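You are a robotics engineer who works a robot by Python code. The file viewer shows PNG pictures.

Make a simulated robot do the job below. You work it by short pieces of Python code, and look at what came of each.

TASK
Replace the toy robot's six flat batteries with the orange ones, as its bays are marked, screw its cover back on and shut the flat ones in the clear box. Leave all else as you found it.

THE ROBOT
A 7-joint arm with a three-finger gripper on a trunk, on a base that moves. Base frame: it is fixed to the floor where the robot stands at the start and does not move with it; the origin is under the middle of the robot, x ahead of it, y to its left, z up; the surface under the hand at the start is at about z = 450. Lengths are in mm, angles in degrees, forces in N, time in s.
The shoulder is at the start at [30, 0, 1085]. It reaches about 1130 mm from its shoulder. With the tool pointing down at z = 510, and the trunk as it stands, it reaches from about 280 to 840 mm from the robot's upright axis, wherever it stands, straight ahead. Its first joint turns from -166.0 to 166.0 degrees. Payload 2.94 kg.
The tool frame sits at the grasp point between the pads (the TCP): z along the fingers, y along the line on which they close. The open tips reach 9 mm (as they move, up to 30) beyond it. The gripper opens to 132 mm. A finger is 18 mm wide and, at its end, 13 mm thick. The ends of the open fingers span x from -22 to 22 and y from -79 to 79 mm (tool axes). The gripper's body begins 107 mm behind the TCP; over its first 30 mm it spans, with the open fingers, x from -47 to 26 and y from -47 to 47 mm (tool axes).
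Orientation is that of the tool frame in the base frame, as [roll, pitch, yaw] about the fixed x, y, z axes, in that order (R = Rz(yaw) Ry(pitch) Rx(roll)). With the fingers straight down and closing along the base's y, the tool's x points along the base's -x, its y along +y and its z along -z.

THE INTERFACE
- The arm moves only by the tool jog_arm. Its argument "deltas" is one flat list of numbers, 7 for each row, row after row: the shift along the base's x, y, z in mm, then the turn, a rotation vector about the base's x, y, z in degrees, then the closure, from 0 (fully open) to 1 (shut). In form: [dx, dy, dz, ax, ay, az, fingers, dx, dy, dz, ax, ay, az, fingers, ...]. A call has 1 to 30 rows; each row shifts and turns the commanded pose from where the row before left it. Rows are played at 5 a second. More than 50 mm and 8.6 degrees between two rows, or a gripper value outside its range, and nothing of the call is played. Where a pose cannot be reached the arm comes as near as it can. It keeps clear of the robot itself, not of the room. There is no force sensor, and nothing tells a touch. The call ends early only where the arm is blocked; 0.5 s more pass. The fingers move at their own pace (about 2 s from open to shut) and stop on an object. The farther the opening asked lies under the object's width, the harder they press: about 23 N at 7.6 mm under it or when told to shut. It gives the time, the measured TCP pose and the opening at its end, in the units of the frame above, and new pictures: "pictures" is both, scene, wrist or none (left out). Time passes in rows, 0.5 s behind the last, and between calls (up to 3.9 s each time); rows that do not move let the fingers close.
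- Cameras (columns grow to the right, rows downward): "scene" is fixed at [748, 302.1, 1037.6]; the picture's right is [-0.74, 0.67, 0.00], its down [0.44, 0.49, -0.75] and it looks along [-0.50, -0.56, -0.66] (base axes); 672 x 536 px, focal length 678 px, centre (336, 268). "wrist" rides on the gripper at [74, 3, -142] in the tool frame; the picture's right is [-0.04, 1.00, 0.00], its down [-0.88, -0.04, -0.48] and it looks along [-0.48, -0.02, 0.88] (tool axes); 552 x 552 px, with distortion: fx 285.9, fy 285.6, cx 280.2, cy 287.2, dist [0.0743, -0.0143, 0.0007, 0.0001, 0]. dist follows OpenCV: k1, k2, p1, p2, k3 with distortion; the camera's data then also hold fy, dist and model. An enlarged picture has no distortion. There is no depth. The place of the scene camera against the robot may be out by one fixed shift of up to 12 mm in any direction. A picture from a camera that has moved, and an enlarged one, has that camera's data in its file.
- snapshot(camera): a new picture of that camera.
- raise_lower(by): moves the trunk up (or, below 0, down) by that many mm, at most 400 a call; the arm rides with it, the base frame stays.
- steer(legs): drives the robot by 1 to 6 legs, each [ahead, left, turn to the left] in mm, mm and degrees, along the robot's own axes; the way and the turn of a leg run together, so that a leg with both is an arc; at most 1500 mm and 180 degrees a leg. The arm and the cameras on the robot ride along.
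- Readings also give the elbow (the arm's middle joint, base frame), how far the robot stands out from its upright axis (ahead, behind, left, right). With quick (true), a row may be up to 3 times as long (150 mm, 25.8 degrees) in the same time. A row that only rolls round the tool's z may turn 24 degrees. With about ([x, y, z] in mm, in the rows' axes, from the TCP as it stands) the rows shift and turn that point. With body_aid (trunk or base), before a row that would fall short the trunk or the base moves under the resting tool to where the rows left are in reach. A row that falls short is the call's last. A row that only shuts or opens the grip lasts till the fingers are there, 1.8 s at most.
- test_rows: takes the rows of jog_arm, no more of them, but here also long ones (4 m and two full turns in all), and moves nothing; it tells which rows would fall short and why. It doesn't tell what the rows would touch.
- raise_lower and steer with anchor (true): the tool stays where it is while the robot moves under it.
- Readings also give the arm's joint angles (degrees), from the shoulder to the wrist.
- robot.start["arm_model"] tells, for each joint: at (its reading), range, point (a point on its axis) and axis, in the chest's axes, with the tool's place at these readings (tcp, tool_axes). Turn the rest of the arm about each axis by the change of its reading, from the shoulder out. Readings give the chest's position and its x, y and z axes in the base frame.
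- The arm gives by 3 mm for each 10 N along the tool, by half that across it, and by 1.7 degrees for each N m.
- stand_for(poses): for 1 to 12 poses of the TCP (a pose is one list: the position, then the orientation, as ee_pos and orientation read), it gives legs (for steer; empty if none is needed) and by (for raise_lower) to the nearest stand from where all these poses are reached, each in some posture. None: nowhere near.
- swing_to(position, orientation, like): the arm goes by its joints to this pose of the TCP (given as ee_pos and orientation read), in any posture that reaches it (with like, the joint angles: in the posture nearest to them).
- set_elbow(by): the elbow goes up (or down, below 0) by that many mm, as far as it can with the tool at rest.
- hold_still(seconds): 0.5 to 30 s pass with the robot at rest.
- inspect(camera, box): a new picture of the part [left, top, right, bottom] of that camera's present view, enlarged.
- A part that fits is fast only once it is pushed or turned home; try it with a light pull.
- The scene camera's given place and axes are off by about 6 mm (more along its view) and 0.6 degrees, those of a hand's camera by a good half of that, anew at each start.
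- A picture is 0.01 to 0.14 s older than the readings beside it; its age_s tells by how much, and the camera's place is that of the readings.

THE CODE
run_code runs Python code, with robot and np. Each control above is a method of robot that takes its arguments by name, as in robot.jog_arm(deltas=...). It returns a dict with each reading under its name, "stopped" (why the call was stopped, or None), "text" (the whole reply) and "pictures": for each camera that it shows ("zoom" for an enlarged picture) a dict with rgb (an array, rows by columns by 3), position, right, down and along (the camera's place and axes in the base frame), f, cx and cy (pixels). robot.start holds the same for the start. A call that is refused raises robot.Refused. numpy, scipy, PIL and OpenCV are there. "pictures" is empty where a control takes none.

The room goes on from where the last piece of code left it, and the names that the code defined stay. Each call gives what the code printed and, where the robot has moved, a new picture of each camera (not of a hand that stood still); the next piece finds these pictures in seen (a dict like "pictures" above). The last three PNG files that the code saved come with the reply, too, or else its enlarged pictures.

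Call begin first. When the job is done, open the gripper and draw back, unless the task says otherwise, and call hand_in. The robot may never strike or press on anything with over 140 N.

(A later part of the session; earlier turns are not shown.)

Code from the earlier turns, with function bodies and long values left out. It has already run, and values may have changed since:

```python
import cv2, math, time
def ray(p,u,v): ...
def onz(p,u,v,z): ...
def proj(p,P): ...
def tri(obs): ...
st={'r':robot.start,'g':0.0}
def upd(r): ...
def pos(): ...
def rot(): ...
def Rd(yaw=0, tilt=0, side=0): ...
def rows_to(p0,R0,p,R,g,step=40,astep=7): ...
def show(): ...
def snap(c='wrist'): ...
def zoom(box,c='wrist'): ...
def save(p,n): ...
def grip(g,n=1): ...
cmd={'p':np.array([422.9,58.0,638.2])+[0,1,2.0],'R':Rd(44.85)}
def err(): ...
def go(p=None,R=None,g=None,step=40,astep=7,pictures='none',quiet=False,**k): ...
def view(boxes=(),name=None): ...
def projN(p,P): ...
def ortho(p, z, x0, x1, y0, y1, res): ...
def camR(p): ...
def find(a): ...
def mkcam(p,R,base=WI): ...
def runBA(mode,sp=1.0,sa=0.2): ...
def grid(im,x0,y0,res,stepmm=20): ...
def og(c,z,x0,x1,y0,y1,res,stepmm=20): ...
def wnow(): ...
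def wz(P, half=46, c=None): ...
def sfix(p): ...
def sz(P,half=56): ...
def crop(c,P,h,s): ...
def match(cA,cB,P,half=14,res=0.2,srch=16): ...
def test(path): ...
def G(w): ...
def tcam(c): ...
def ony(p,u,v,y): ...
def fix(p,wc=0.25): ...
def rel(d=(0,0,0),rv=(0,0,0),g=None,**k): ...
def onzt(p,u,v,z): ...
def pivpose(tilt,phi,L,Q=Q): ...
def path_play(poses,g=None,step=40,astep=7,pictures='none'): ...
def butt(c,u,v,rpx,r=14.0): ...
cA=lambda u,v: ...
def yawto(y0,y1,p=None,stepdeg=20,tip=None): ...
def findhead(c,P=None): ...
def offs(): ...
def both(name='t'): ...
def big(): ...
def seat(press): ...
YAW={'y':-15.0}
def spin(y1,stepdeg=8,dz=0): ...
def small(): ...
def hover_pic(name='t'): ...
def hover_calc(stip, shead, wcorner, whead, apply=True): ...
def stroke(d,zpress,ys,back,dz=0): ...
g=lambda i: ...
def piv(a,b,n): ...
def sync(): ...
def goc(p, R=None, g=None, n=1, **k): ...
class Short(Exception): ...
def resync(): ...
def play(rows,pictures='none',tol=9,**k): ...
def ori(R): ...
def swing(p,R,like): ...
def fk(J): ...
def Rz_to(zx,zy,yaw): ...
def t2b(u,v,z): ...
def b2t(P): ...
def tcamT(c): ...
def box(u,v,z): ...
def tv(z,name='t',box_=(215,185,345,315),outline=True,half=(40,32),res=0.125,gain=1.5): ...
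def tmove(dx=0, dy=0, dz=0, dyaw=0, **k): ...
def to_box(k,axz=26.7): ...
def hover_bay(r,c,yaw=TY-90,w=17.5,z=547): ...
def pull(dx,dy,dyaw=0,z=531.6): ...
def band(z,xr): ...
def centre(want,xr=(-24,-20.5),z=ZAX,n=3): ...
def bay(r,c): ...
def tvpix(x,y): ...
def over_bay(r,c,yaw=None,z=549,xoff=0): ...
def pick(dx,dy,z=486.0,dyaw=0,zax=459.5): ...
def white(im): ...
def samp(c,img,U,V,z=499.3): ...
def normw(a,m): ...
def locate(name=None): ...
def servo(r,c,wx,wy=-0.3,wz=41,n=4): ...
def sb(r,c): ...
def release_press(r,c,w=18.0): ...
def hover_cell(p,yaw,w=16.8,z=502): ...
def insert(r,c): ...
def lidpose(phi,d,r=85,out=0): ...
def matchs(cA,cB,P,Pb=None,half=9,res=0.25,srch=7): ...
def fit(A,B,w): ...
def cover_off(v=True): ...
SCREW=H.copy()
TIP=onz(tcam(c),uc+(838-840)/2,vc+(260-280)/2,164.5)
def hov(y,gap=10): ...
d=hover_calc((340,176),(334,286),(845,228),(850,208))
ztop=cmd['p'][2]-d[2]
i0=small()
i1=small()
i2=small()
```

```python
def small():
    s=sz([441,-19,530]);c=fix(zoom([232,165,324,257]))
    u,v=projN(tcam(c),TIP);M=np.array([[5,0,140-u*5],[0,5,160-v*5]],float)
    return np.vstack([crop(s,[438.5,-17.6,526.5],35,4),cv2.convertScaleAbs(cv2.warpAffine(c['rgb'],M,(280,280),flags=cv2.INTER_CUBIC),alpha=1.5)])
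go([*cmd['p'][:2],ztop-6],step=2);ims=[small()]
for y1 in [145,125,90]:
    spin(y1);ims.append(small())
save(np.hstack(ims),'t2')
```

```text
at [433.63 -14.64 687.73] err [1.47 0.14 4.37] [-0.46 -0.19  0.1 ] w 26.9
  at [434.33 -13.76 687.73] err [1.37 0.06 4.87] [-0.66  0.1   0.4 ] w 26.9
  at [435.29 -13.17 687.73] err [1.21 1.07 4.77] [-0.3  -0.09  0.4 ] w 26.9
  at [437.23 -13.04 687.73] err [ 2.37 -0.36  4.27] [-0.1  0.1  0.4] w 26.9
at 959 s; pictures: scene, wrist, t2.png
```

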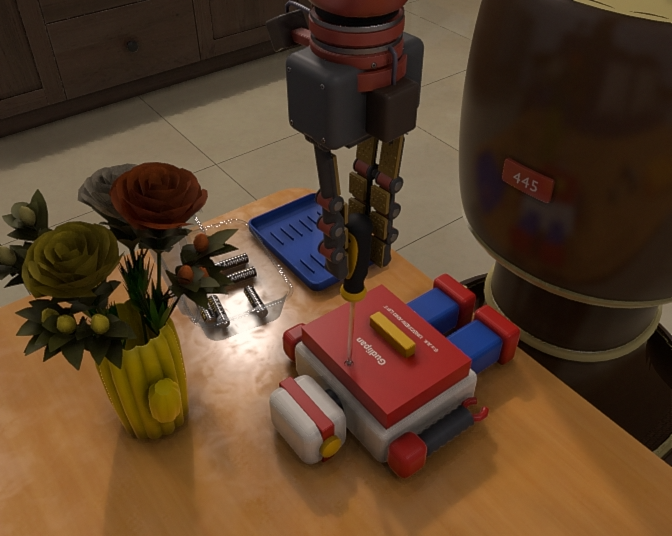

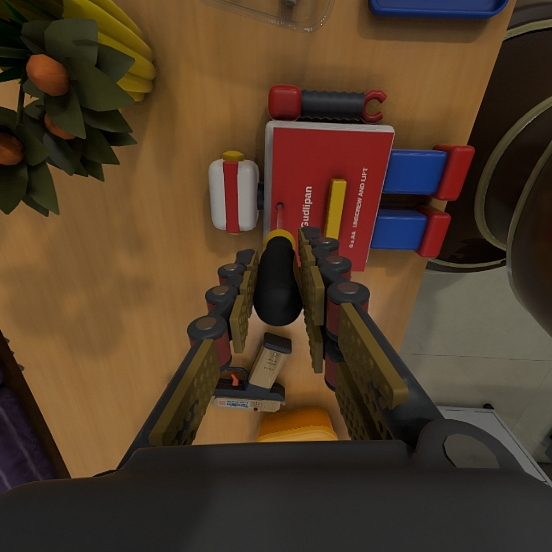

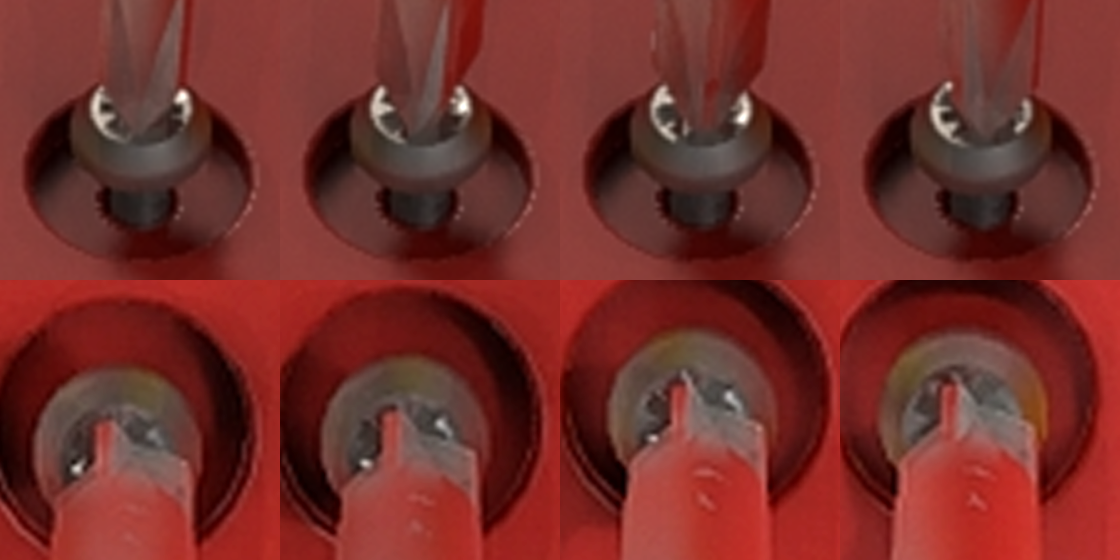

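```python
ims=[]
for y1 in [30,-30,-100,-165]:
    spin(y1,dz=-0.15);ims.append(small())
save(np.hstack(ims),'t2')
rel([0,0,13],step=4,quiet=True)
spin(165)
hover_pic()
```

```text
at [439.58 -15.26 687.58] err [2.22 0.06 4.82] [-0.01  0.22  0.4 ] w 26.9
  at [438.82 -18.4  687.43] err [0.68 0.   6.17] [0.05 0.09 0.3 ] w 26.2
  at [435.19 -19.15 687.28] err [2.01 0.05 6.12] [ 0.16 -0.23  0.1 ] w 26.2
  at [433.24 -16.27 687.13] err [ 1.26 -0.73  5.27] [-0.09 -0.44  0.4 ] w 26.2
  at [433.63 -14.64 700.13] err [2.27 0.94 2.37] [-0.15 -0.17  0.1 ] w 26.2
at 979 s; pictures: scene, wrist, t2.png, t.png
```

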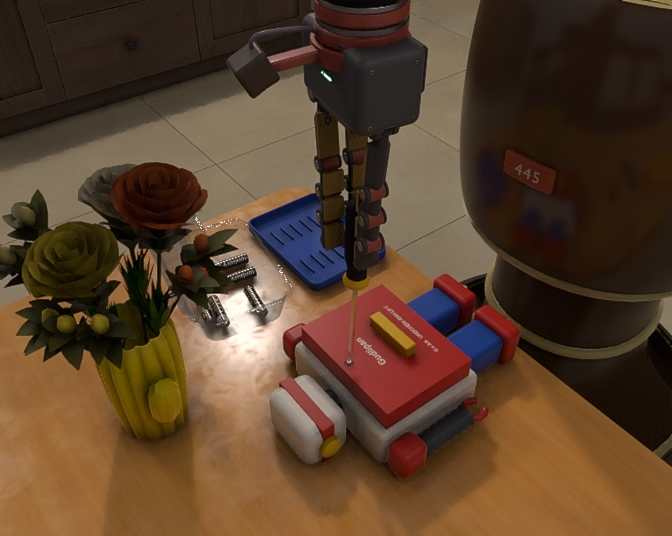

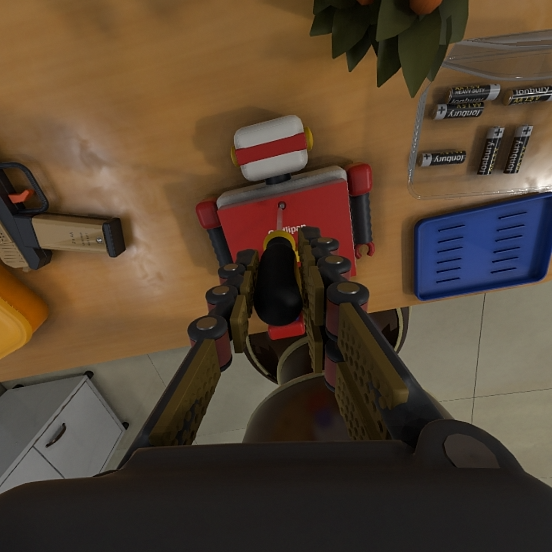

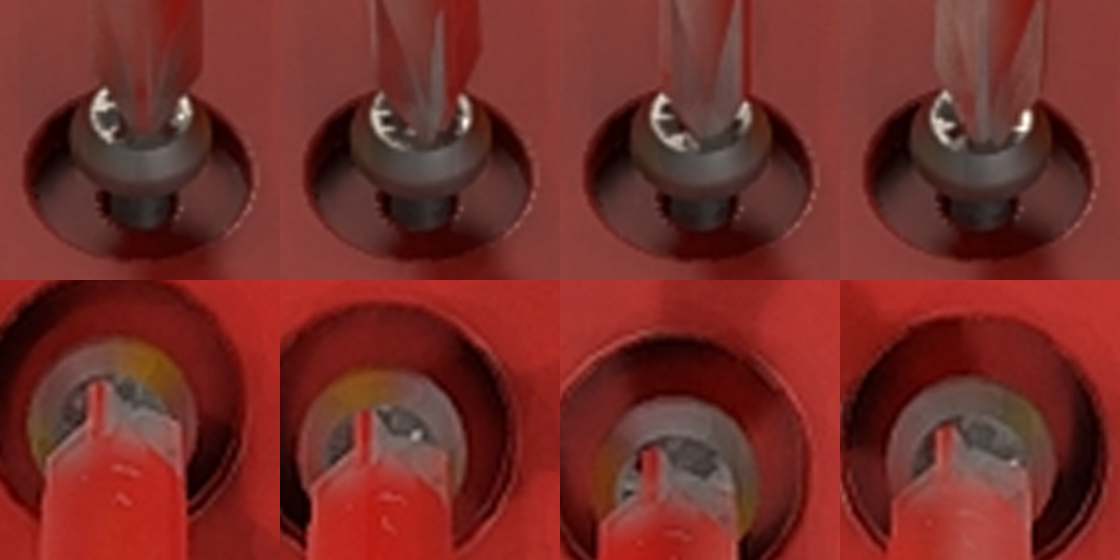

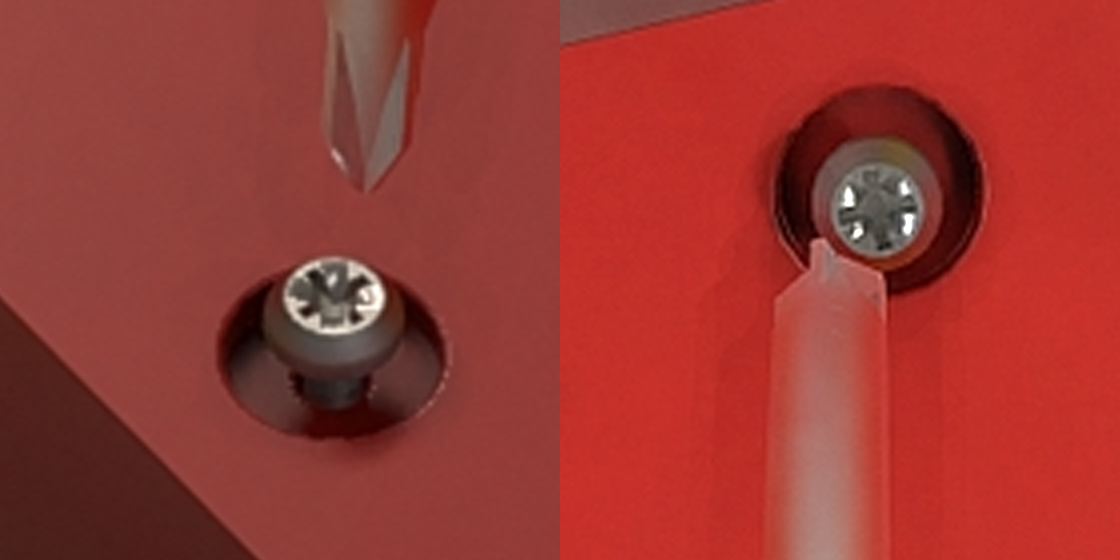

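```python
def cw(d,depth=6,ys=(100,10,-80,-165),back=165,dz=-0.7):
    ztop=cmd['p'][2]-d[2];print('ztop',ztop)
    rel([-d[0],-d[1],-(d[2]-2.5)],step=5,quiet=True);upd(robot.hold_still(seconds=0.6));ims=[small()]
    go([*cmd['p'][:2],ztop-depth],step=2);ims.append(small())
    for y1 in ys:
        spin(y1,dz=dz/len(ys));ims.append(small())
    save(np.hstack(ims),'t2')
    if back is None: return
    rel([0,0,depth+7],step=4,quiet=True)
    spin(back);hover_pic()
SCREW[2]=527.9
d=hover_calc((366,192),(334,295),(830,238),(877,210))
cw(d)
```

```text
tip-head [0.24 2.12 8.67] res [ 0.17 -0.05 -0.04  0.18] TIP [  2.74   0.07 164.5 ]
ztop 691.4639260283269
  at [433.4  -16.76 685.46] err [ 1.3  -1.44  7.84] [ 0.07 -0.12  0.1 ] w 26.2
  at [435.62 -14.82 685.29] err [ 2.88 -0.98  7.31] [-0.25  0.26  0.3 ] w 26.2
  at [438.73 -17.13 685.11] err [ 3.07 -1.17  5.29] [-0.08 -0.12  0.3 ] w 26.0
  at [436.43 -20.24 684.94] err [ 0.57 -1.46  5.16] [ 0.25 -0.26  0.6 ] w 26.0
  at [433.36 -18.17 684.76] err [1.24 0.07 5.54] [-0.29 -0.08  0.2 ] w 25.6
  at [433.4  -16.76 697.76] err [1.5  0.36 4.34] [-0.32 -0.02  0.4 ] w 25.6
at 1004 s; pictures: scene, wrist, t2.png, t.png
```

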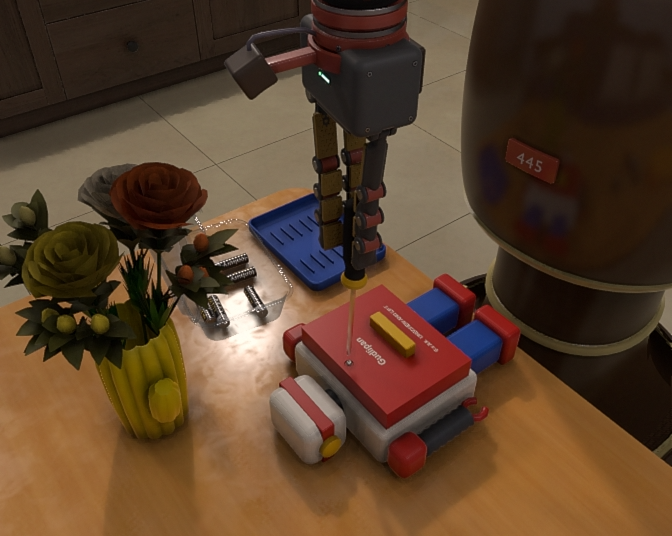

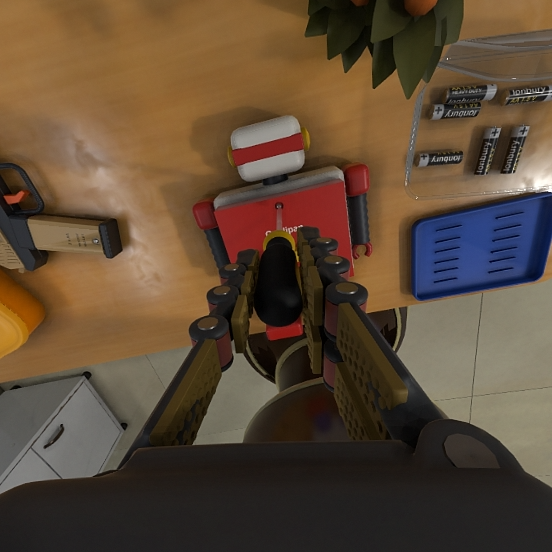

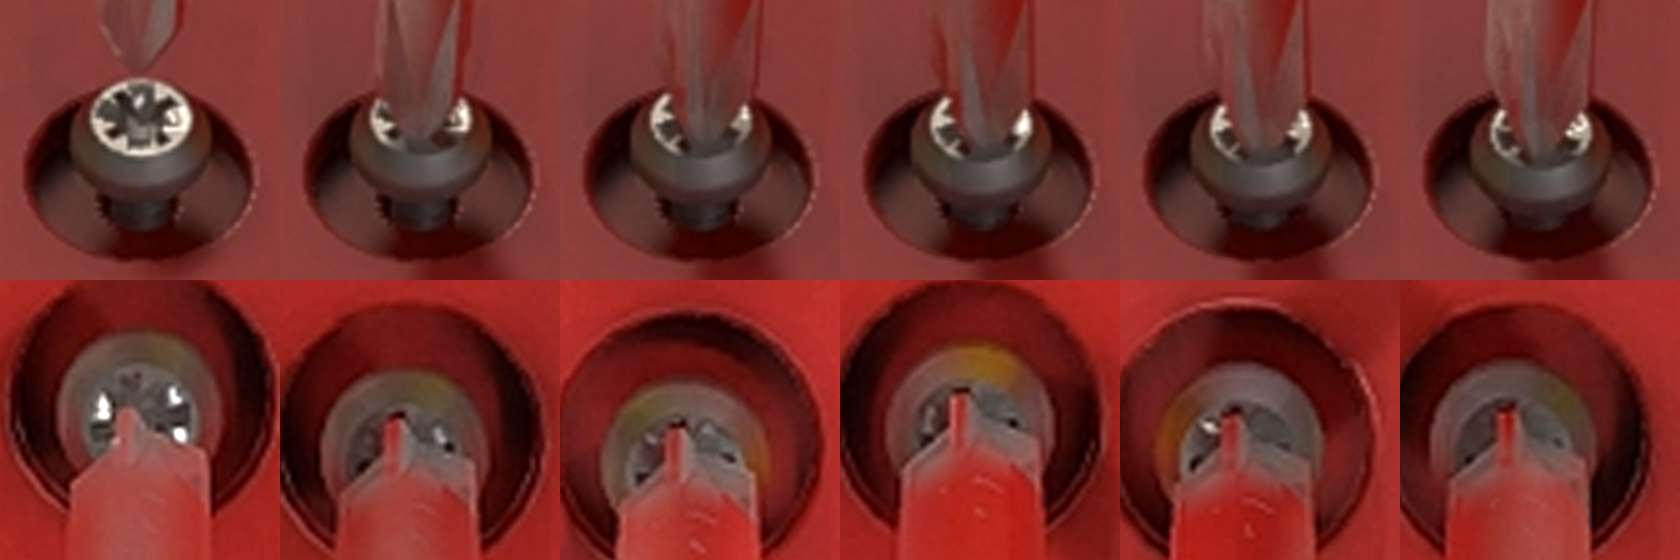

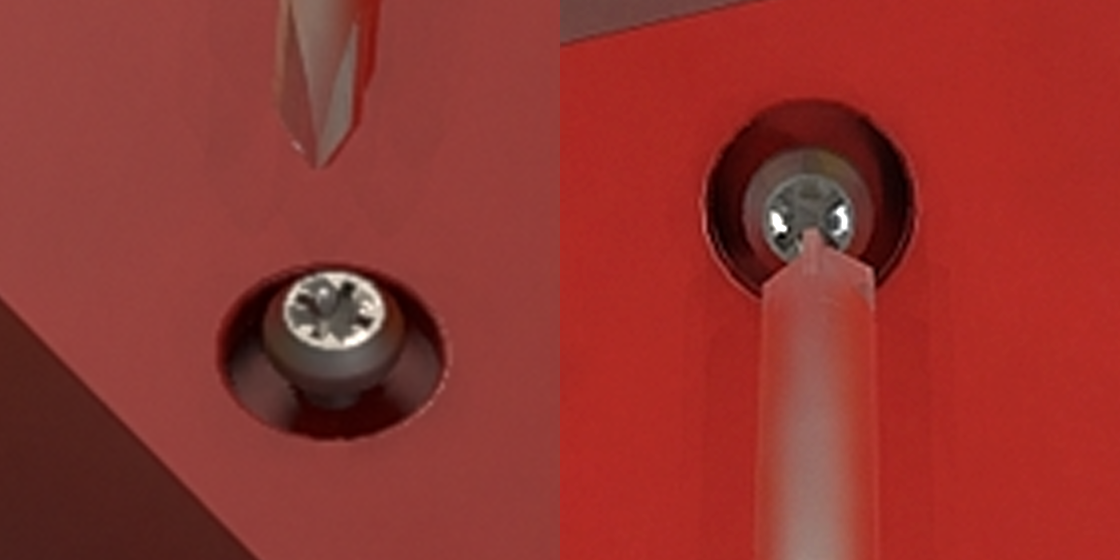

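```python
SCREW[2]=527.0
d=hover_calc((318,168),(334,310),(818,228),(808,219))
print(st['r']['text'])
cw(d,depth=5)
```

```text
tip-head [ 0.4  -0.62  8.97] res [ 0.54 -0.17 -0.12  0.58] TIP [  3.2   -0.44 164.5 ]
time_s: 1004.3
ee_pos: [434.8, -16.4, 702.1]
orientation: [179.7, -0.2, -14.9]
grip_width: 25.6
joint angles: [2.3, 22.5, 27.4, 119.3, -1.3, 10.6, -166.2]
elbow: [310.1, -9.1, 1372.3]
trunk travel left (down, up): [-115.0, 425.0]
robot x, y, heading: [-1.8, -1.7, -0.0]
stands out: [530.0, 270.0, 270.0, 270.0]
chest position: [4.5, 1.2, 1049.7]
chest axes: [[1.0, 0.0, -0.0042], [0.0, 1.0, -0.0007], [0.0042, 0.0007, 1.0]]
ztop 688.7913032354978
  at [433.   -16.13 683.79] err [1.4  0.33 6.91] [-0.34 -0.12  0.1 ] w 25.6
  at [435.21 -13.47 683.62] err [1.89 0.37 5.98] [-0.15  0.28  0.5 ] w 24.6
  at [439.28 -15.55 683.44] err [2.32 0.05 5.76] [-0.07  0.39  0.4 ] w 24.6
  at [437.19 -19.61 683.27] err [2.21 0.81 6.93] [ 0.02 -0.1   0.6 ] w 24.4
  at [433.23 -17.79 683.09] err [2.17 0.19 4.61] [-0.24 -0.27  0.3 ] w 24.4
  at [433.   -16.13 695.09] err [ 2.1  -1.77  4.21] [-0.19  0.05  0.4 ] w 24.4
at 1030 s; pictures: scene, wrist, t2.png, t.png
```

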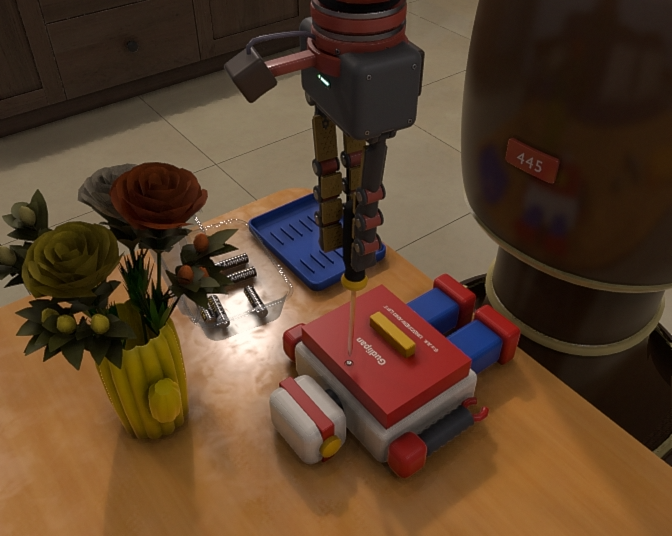

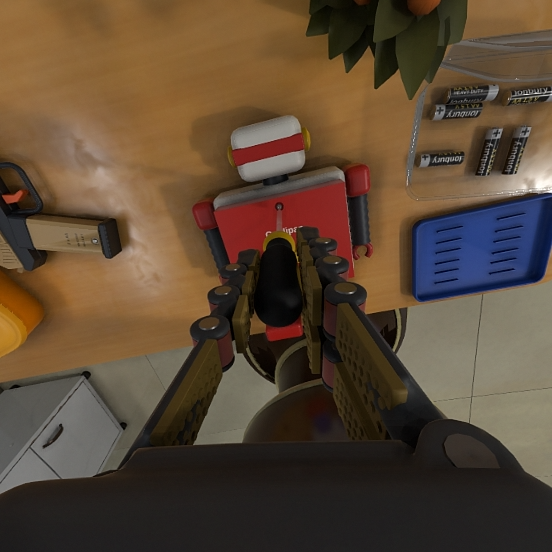

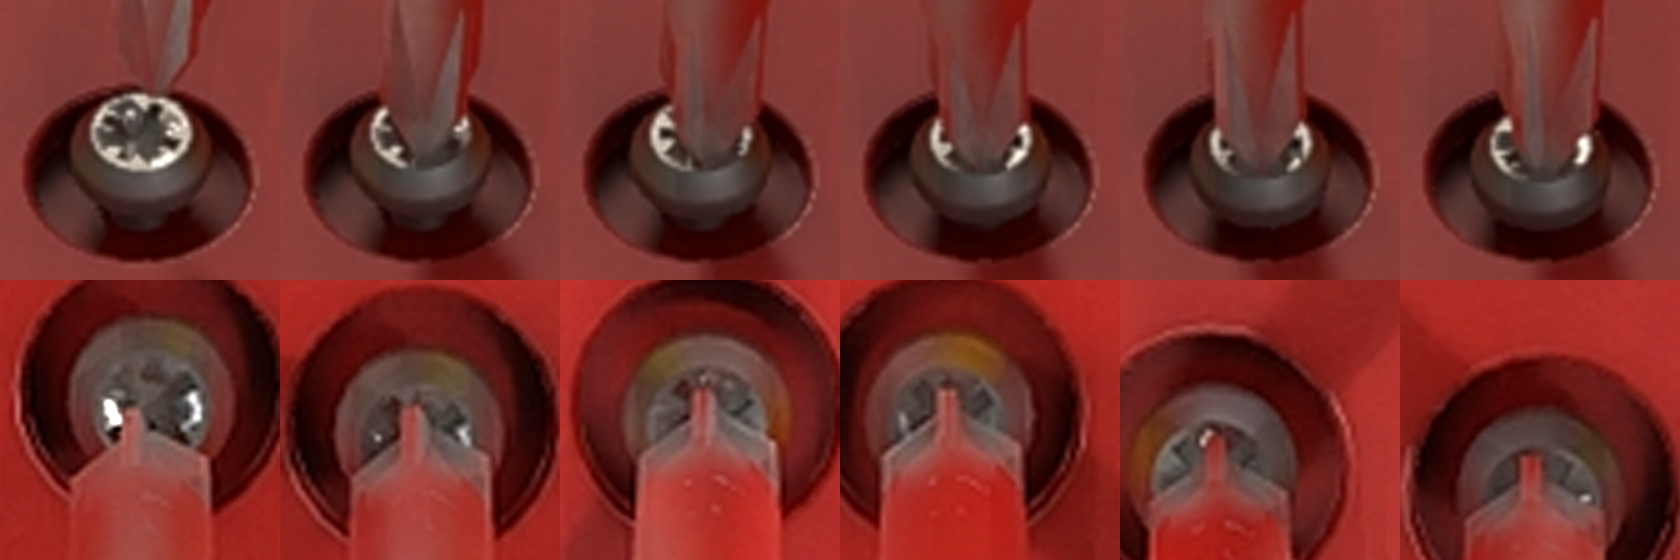

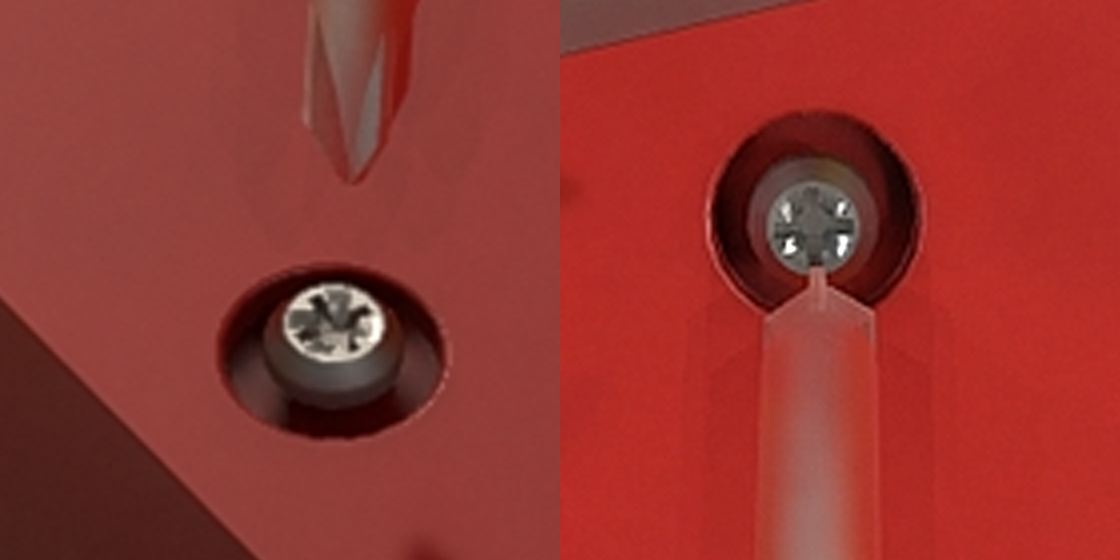

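```python
SCREW[2]=526.25;TIP[2]=163
d=hover_calc((353,184),(334,322),(818,267),(813,227))
cw(d,depth=5)
```

```text
tip-head [-0.97  0.05  8.25] res [ 0.38 -0.12 -0.08  0.41] TIP [  1.84  -0.49 163.  ]
ztop 686.8454054069401
  at [433.97 -16.19 681.85] err [ 2.23 -0.51  5.85] [-0.32 -0.02  0.3 ] w 24.4
  at [435.07 -14.46 681.67] err [ 2.93 -0.84  8.13] [-0.31  0.04  0.7 ] w 23.9
  at [437.61 -15.38 681.5 ] err [4.19 0.08 7.6 ] [-0.27  0.36  0.7 ] w 23.9
  at [436.69 -17.91 681.32] err [3.21 1.11 6.08] [ 0.13 -0.18  0.6 ] w 24.3
  at [434.23 -17.14 681.15] err [2.77 0.54 7.85] [-0.33 -0.3   0.7 ] w 24.3
  at [433.97 -16.19 693.15] err [1.73 1.19 5.25] [-0.32 -0.02  0.6 ] w 24.3
at 1054 s; pictures: scene, wrist, t2.png, t.png
```

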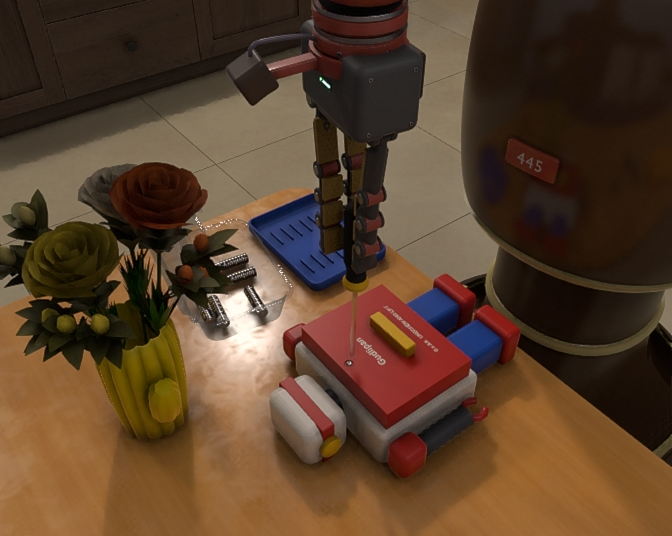

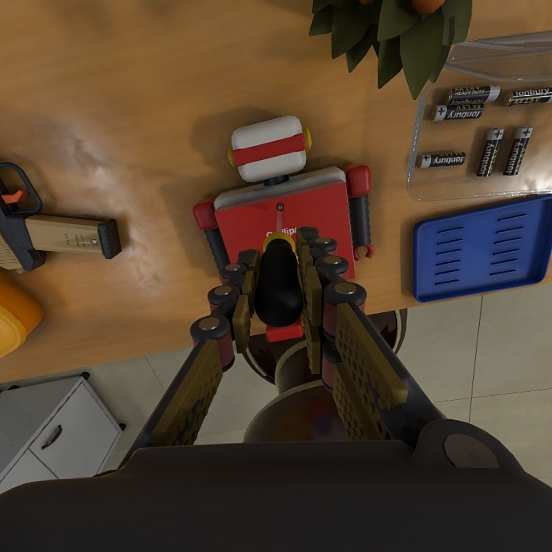

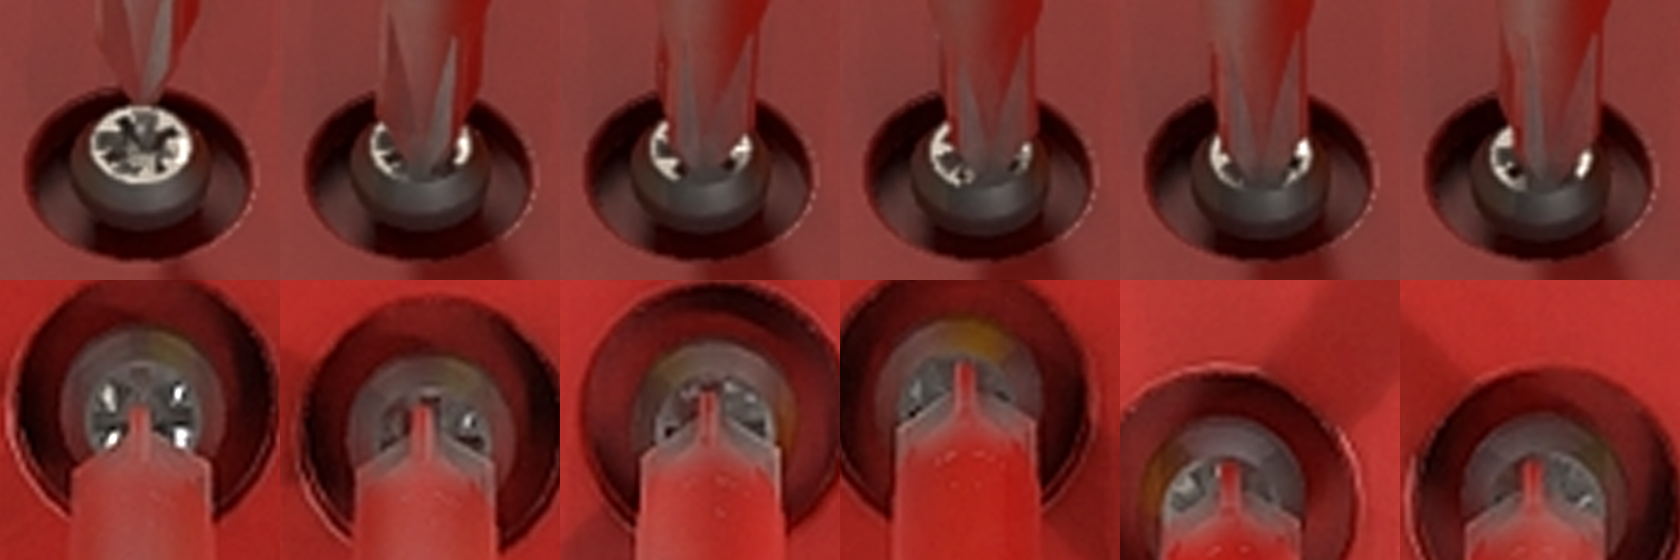

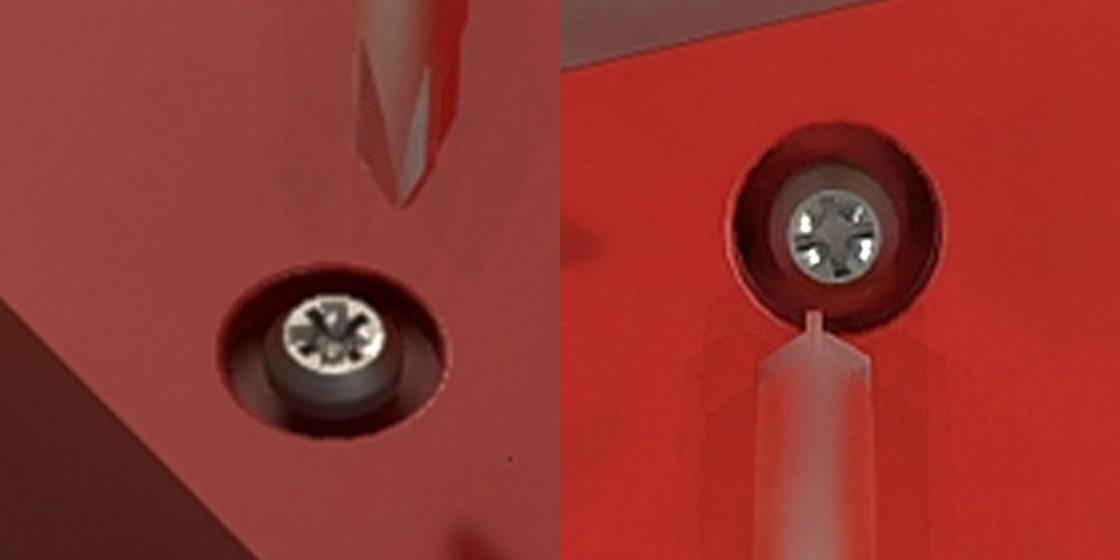

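```python
SCREW[2]=525.5;TIP[2]=162.5
d=hover_calc((402,208),(334,334),(815,311),(835,236))
cw(d,depth=5,ys=(75,-15,-75,-120,-165))
```

```text
tip-head [-2.25  1.65  7.85] res [ 0. -0. -0.  0.] TIP [  0.04  -0.71 162.5 ]
ztop 685.2920470551347
[0.58 0.84 9.41] [-0.14  0.24  0.5 ] time_s: 1056.0
ee_pos: [436.8, -17.0, 689.7]
orientation: [179.8, 0.2, -14.5]
grip_width: 24.3
joint angles: [2.3, 17.8, 38.3, 111.7, -1.0, 12.2, -166.7]
elbow: [308.6, -12.8, 1354.1]
joints allow a turn about the tool's z of: [340.0, 0.0]
trunk travel left (down, up): [-115.0, 425.0]
robot x, y, heading: [-1.8, -1.7, -0.0]
stands out: [532.0, 270.0, 270.0, 270.0]
chest position: [3.6, 0.4, 1050.8]
chest axes: [[1.0, 0.0, -0.0032], [0.0, 1.0, -0.0008], [0.0032, 0.0008, 1.0]]
Traceback (most recent call last):
  File "code141", line 3, in <module>
    cw(d,depth=5,ys=(75,-15,-75,-120,-165))
    ~~^^^^^^^^^^^^^^^^^^^^^^^^^^^^^^^^^^^^^
  File "code138", line 4, in cw
    go([*cmd['p'][:2],ztop-depth],step=2);ims.append(small())
    ~~^^^^^^^^^^^^^^^^^^^^^^^^^^^^^^^^^^^
  File "code6", line 21, in go
    r=play(rows_to(cmd['p'],cmd['R'],p,R,st['g'],step,astep),pictures,**k)
  File "code52", line 14, in play
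    print(e,ea,r['text']);resync();raise Short()
                                   ^^^^^^^^^^^^^
Short
at 1056 s; pictures: scene, wrist, 1431_zoom.png, 1432_zoom.png
```

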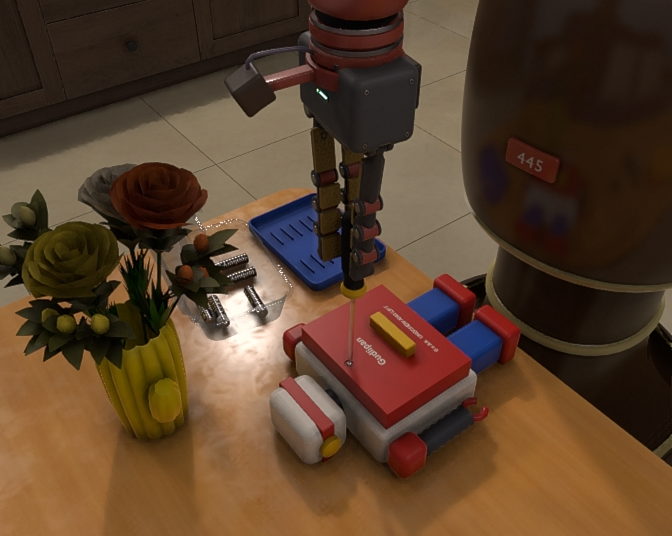

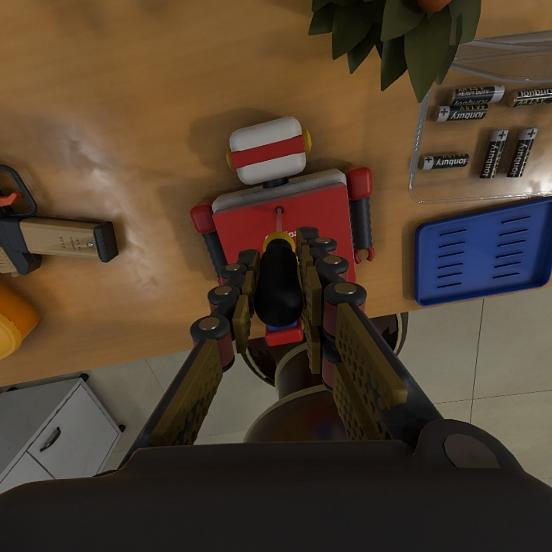

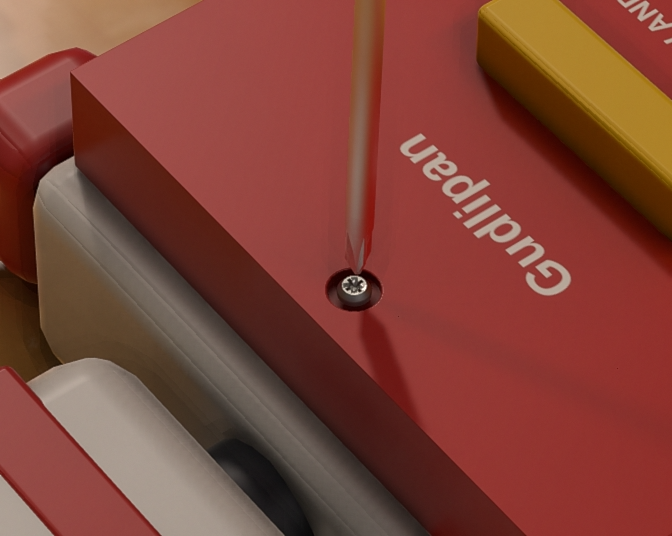

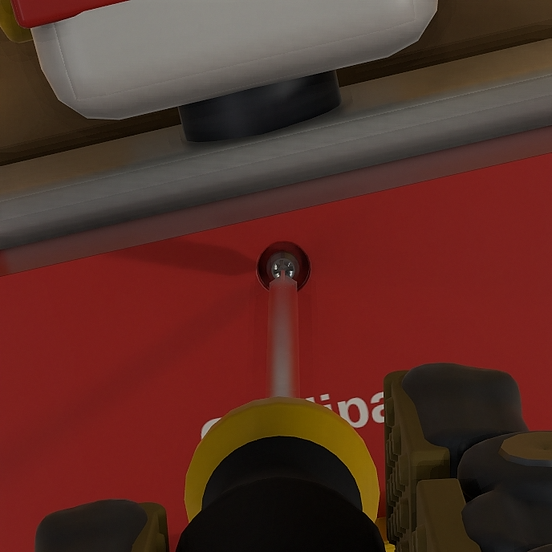

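```python
print(cmd['p'],cmd['R'].as_euler('xyz',degrees=True))
upd(robot.hold_still(seconds=0.5));print(pos())
save(small(),'t2');hover_pic()
```

```text
[436.8 -17.  689.7] [179.8   0.2 -14.5]
[437.1 -17.  689.7]
at 1058 s; pictures: scene, wrist, t2.png, t.png
```

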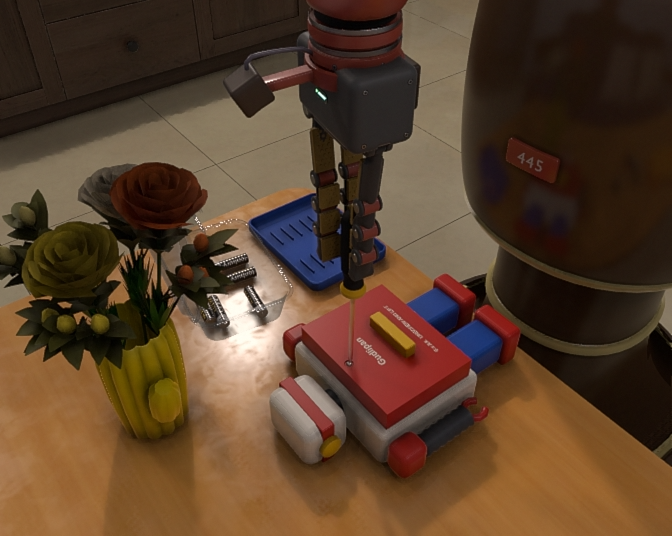

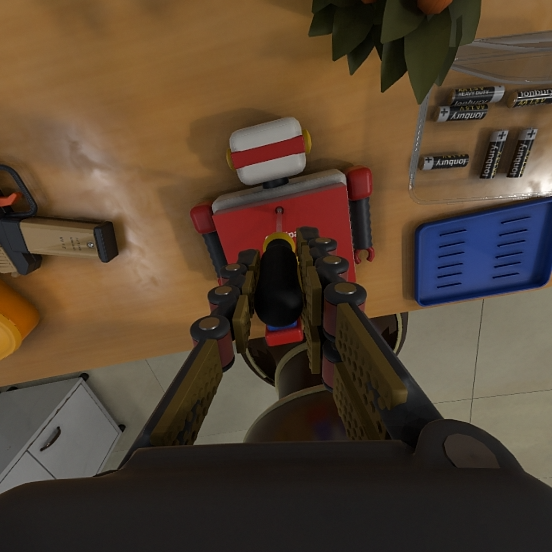

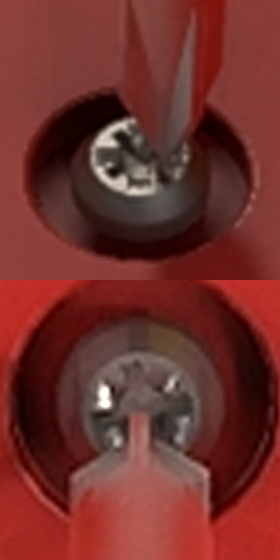

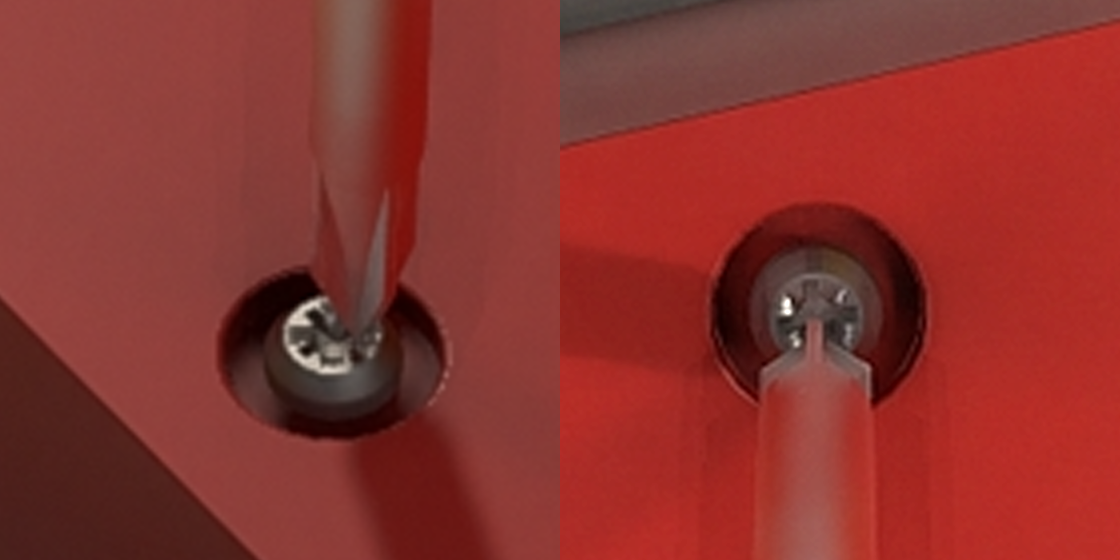

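```python
rel([0,0,8],step=3)
hover_pic()
```

```text
at [436.8 -17.  697.7] err [ 2.1  0.2 -3.4] [-0.05 -0.19 -0.1 ] w 24.3
at 1059 s; pictures: scene, wrist, t.png
```

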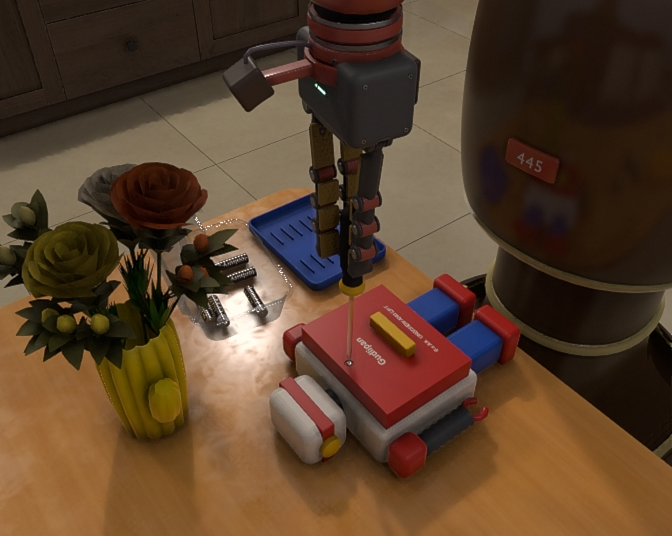

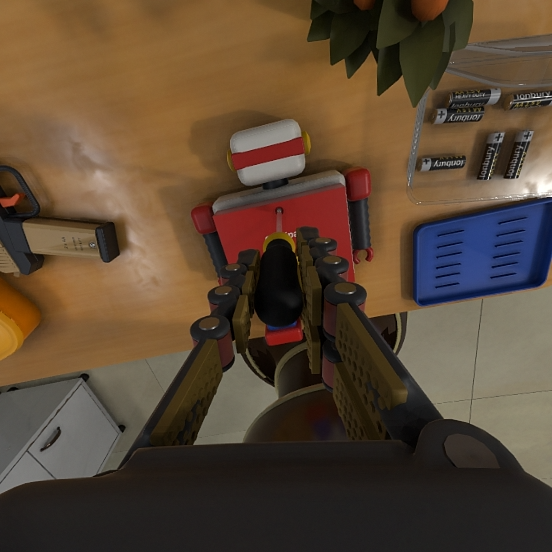

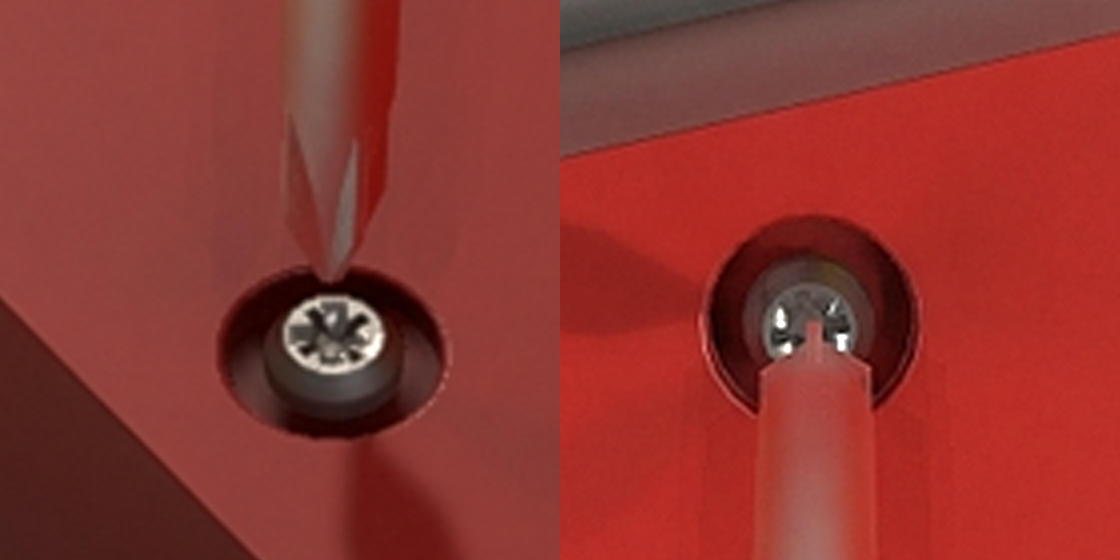

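```python
d=hover_calc((331,282),(334,334),(815,320),(808,327))
ztop=cmd['p'][2]-d[2]
rel([-d[0],-d[1],-d[2]-1.0],step=2);upd(robot.hold_still(seconds=0.6));i0=small()
rel([0,0,-2],step=2);upd(robot.hold_still(seconds=0.6));i1=small()
save(np.hstack([i0,i1]),'t2')
```

```text
tip-head [-0.13 -0.3   3.05] res [ 0.39 -0.13 -0.08  0.41] TIP [ -0.36  -0.73 162.5 ]
  at [436.93 -16.7  693.65] err [ 1.67 -0.3  -4.05] [-0.05 -0.19 -0.1 ] w 24.3
  at [436.93 -16.7  691.65] err [ 1.97 -0.7  -3.25] [-0.05 -0.19 -0.1 ] w 24.3
at 1062 s; pictures: scene, wrist, t2.png
```

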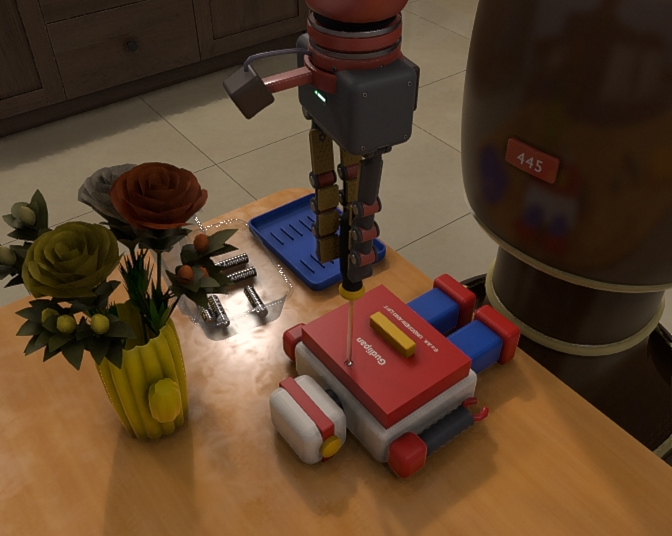

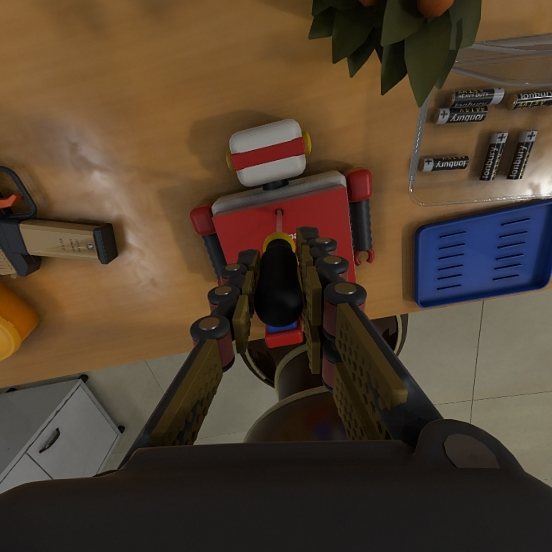

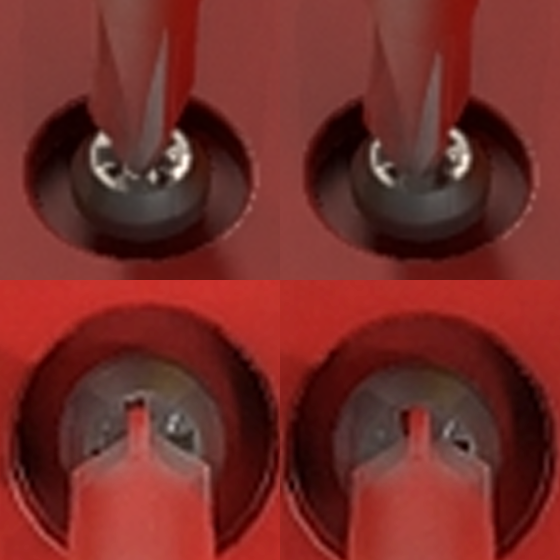

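```python
rel([0,0,-2.5],step=2);ims=[small()]
for y1 in (75,-15,-75,-120,-165):
    spin(y1,dz=-0.14);ims.append(small())
save(np.hstack(ims),'t2')
rel([0,0,11],step=4,quiet=True)
spin(165);hover_pic()
```

```text
at [436.93 -16.7  689.15] err [ 2.17 -0.8  -0.85] [-0.03 -0.1  -0.1 ] w 24.3
  at [435.69 -17.16 689.01] err [ 0.81 -1.64 -2.21] [-0.46 -0.19  0.4 ] w 24.3
  at [435.23 -15.92 688.87] err [ 3.07  0.22 -1.37] [-0.12  0.34  0.5 ] w 24.3
  at [435.99 -15.38 688.73] err [ 2.51 -0.32 -1.33] [0.45 0.23 0.1 ] w 24.3
  at [436.68 -15.59 688.59] err [ 1.12 -1.31  0.01] [ 0.31 -0.06  0.6 ] w 24.3
  at [437.01 -16.22 688.45] err [ 1.49 -2.68 -1.35] [ 0.18 -0.26  0.2 ] w 24.3
  at [436.93 -16.7  699.45] err [ 0.17 -1.9  -3.45] [-0.1  -0.39  0.2 ] w 24.3
at 1085 s; pictures: scene, wrist, t2.png, t.png
```

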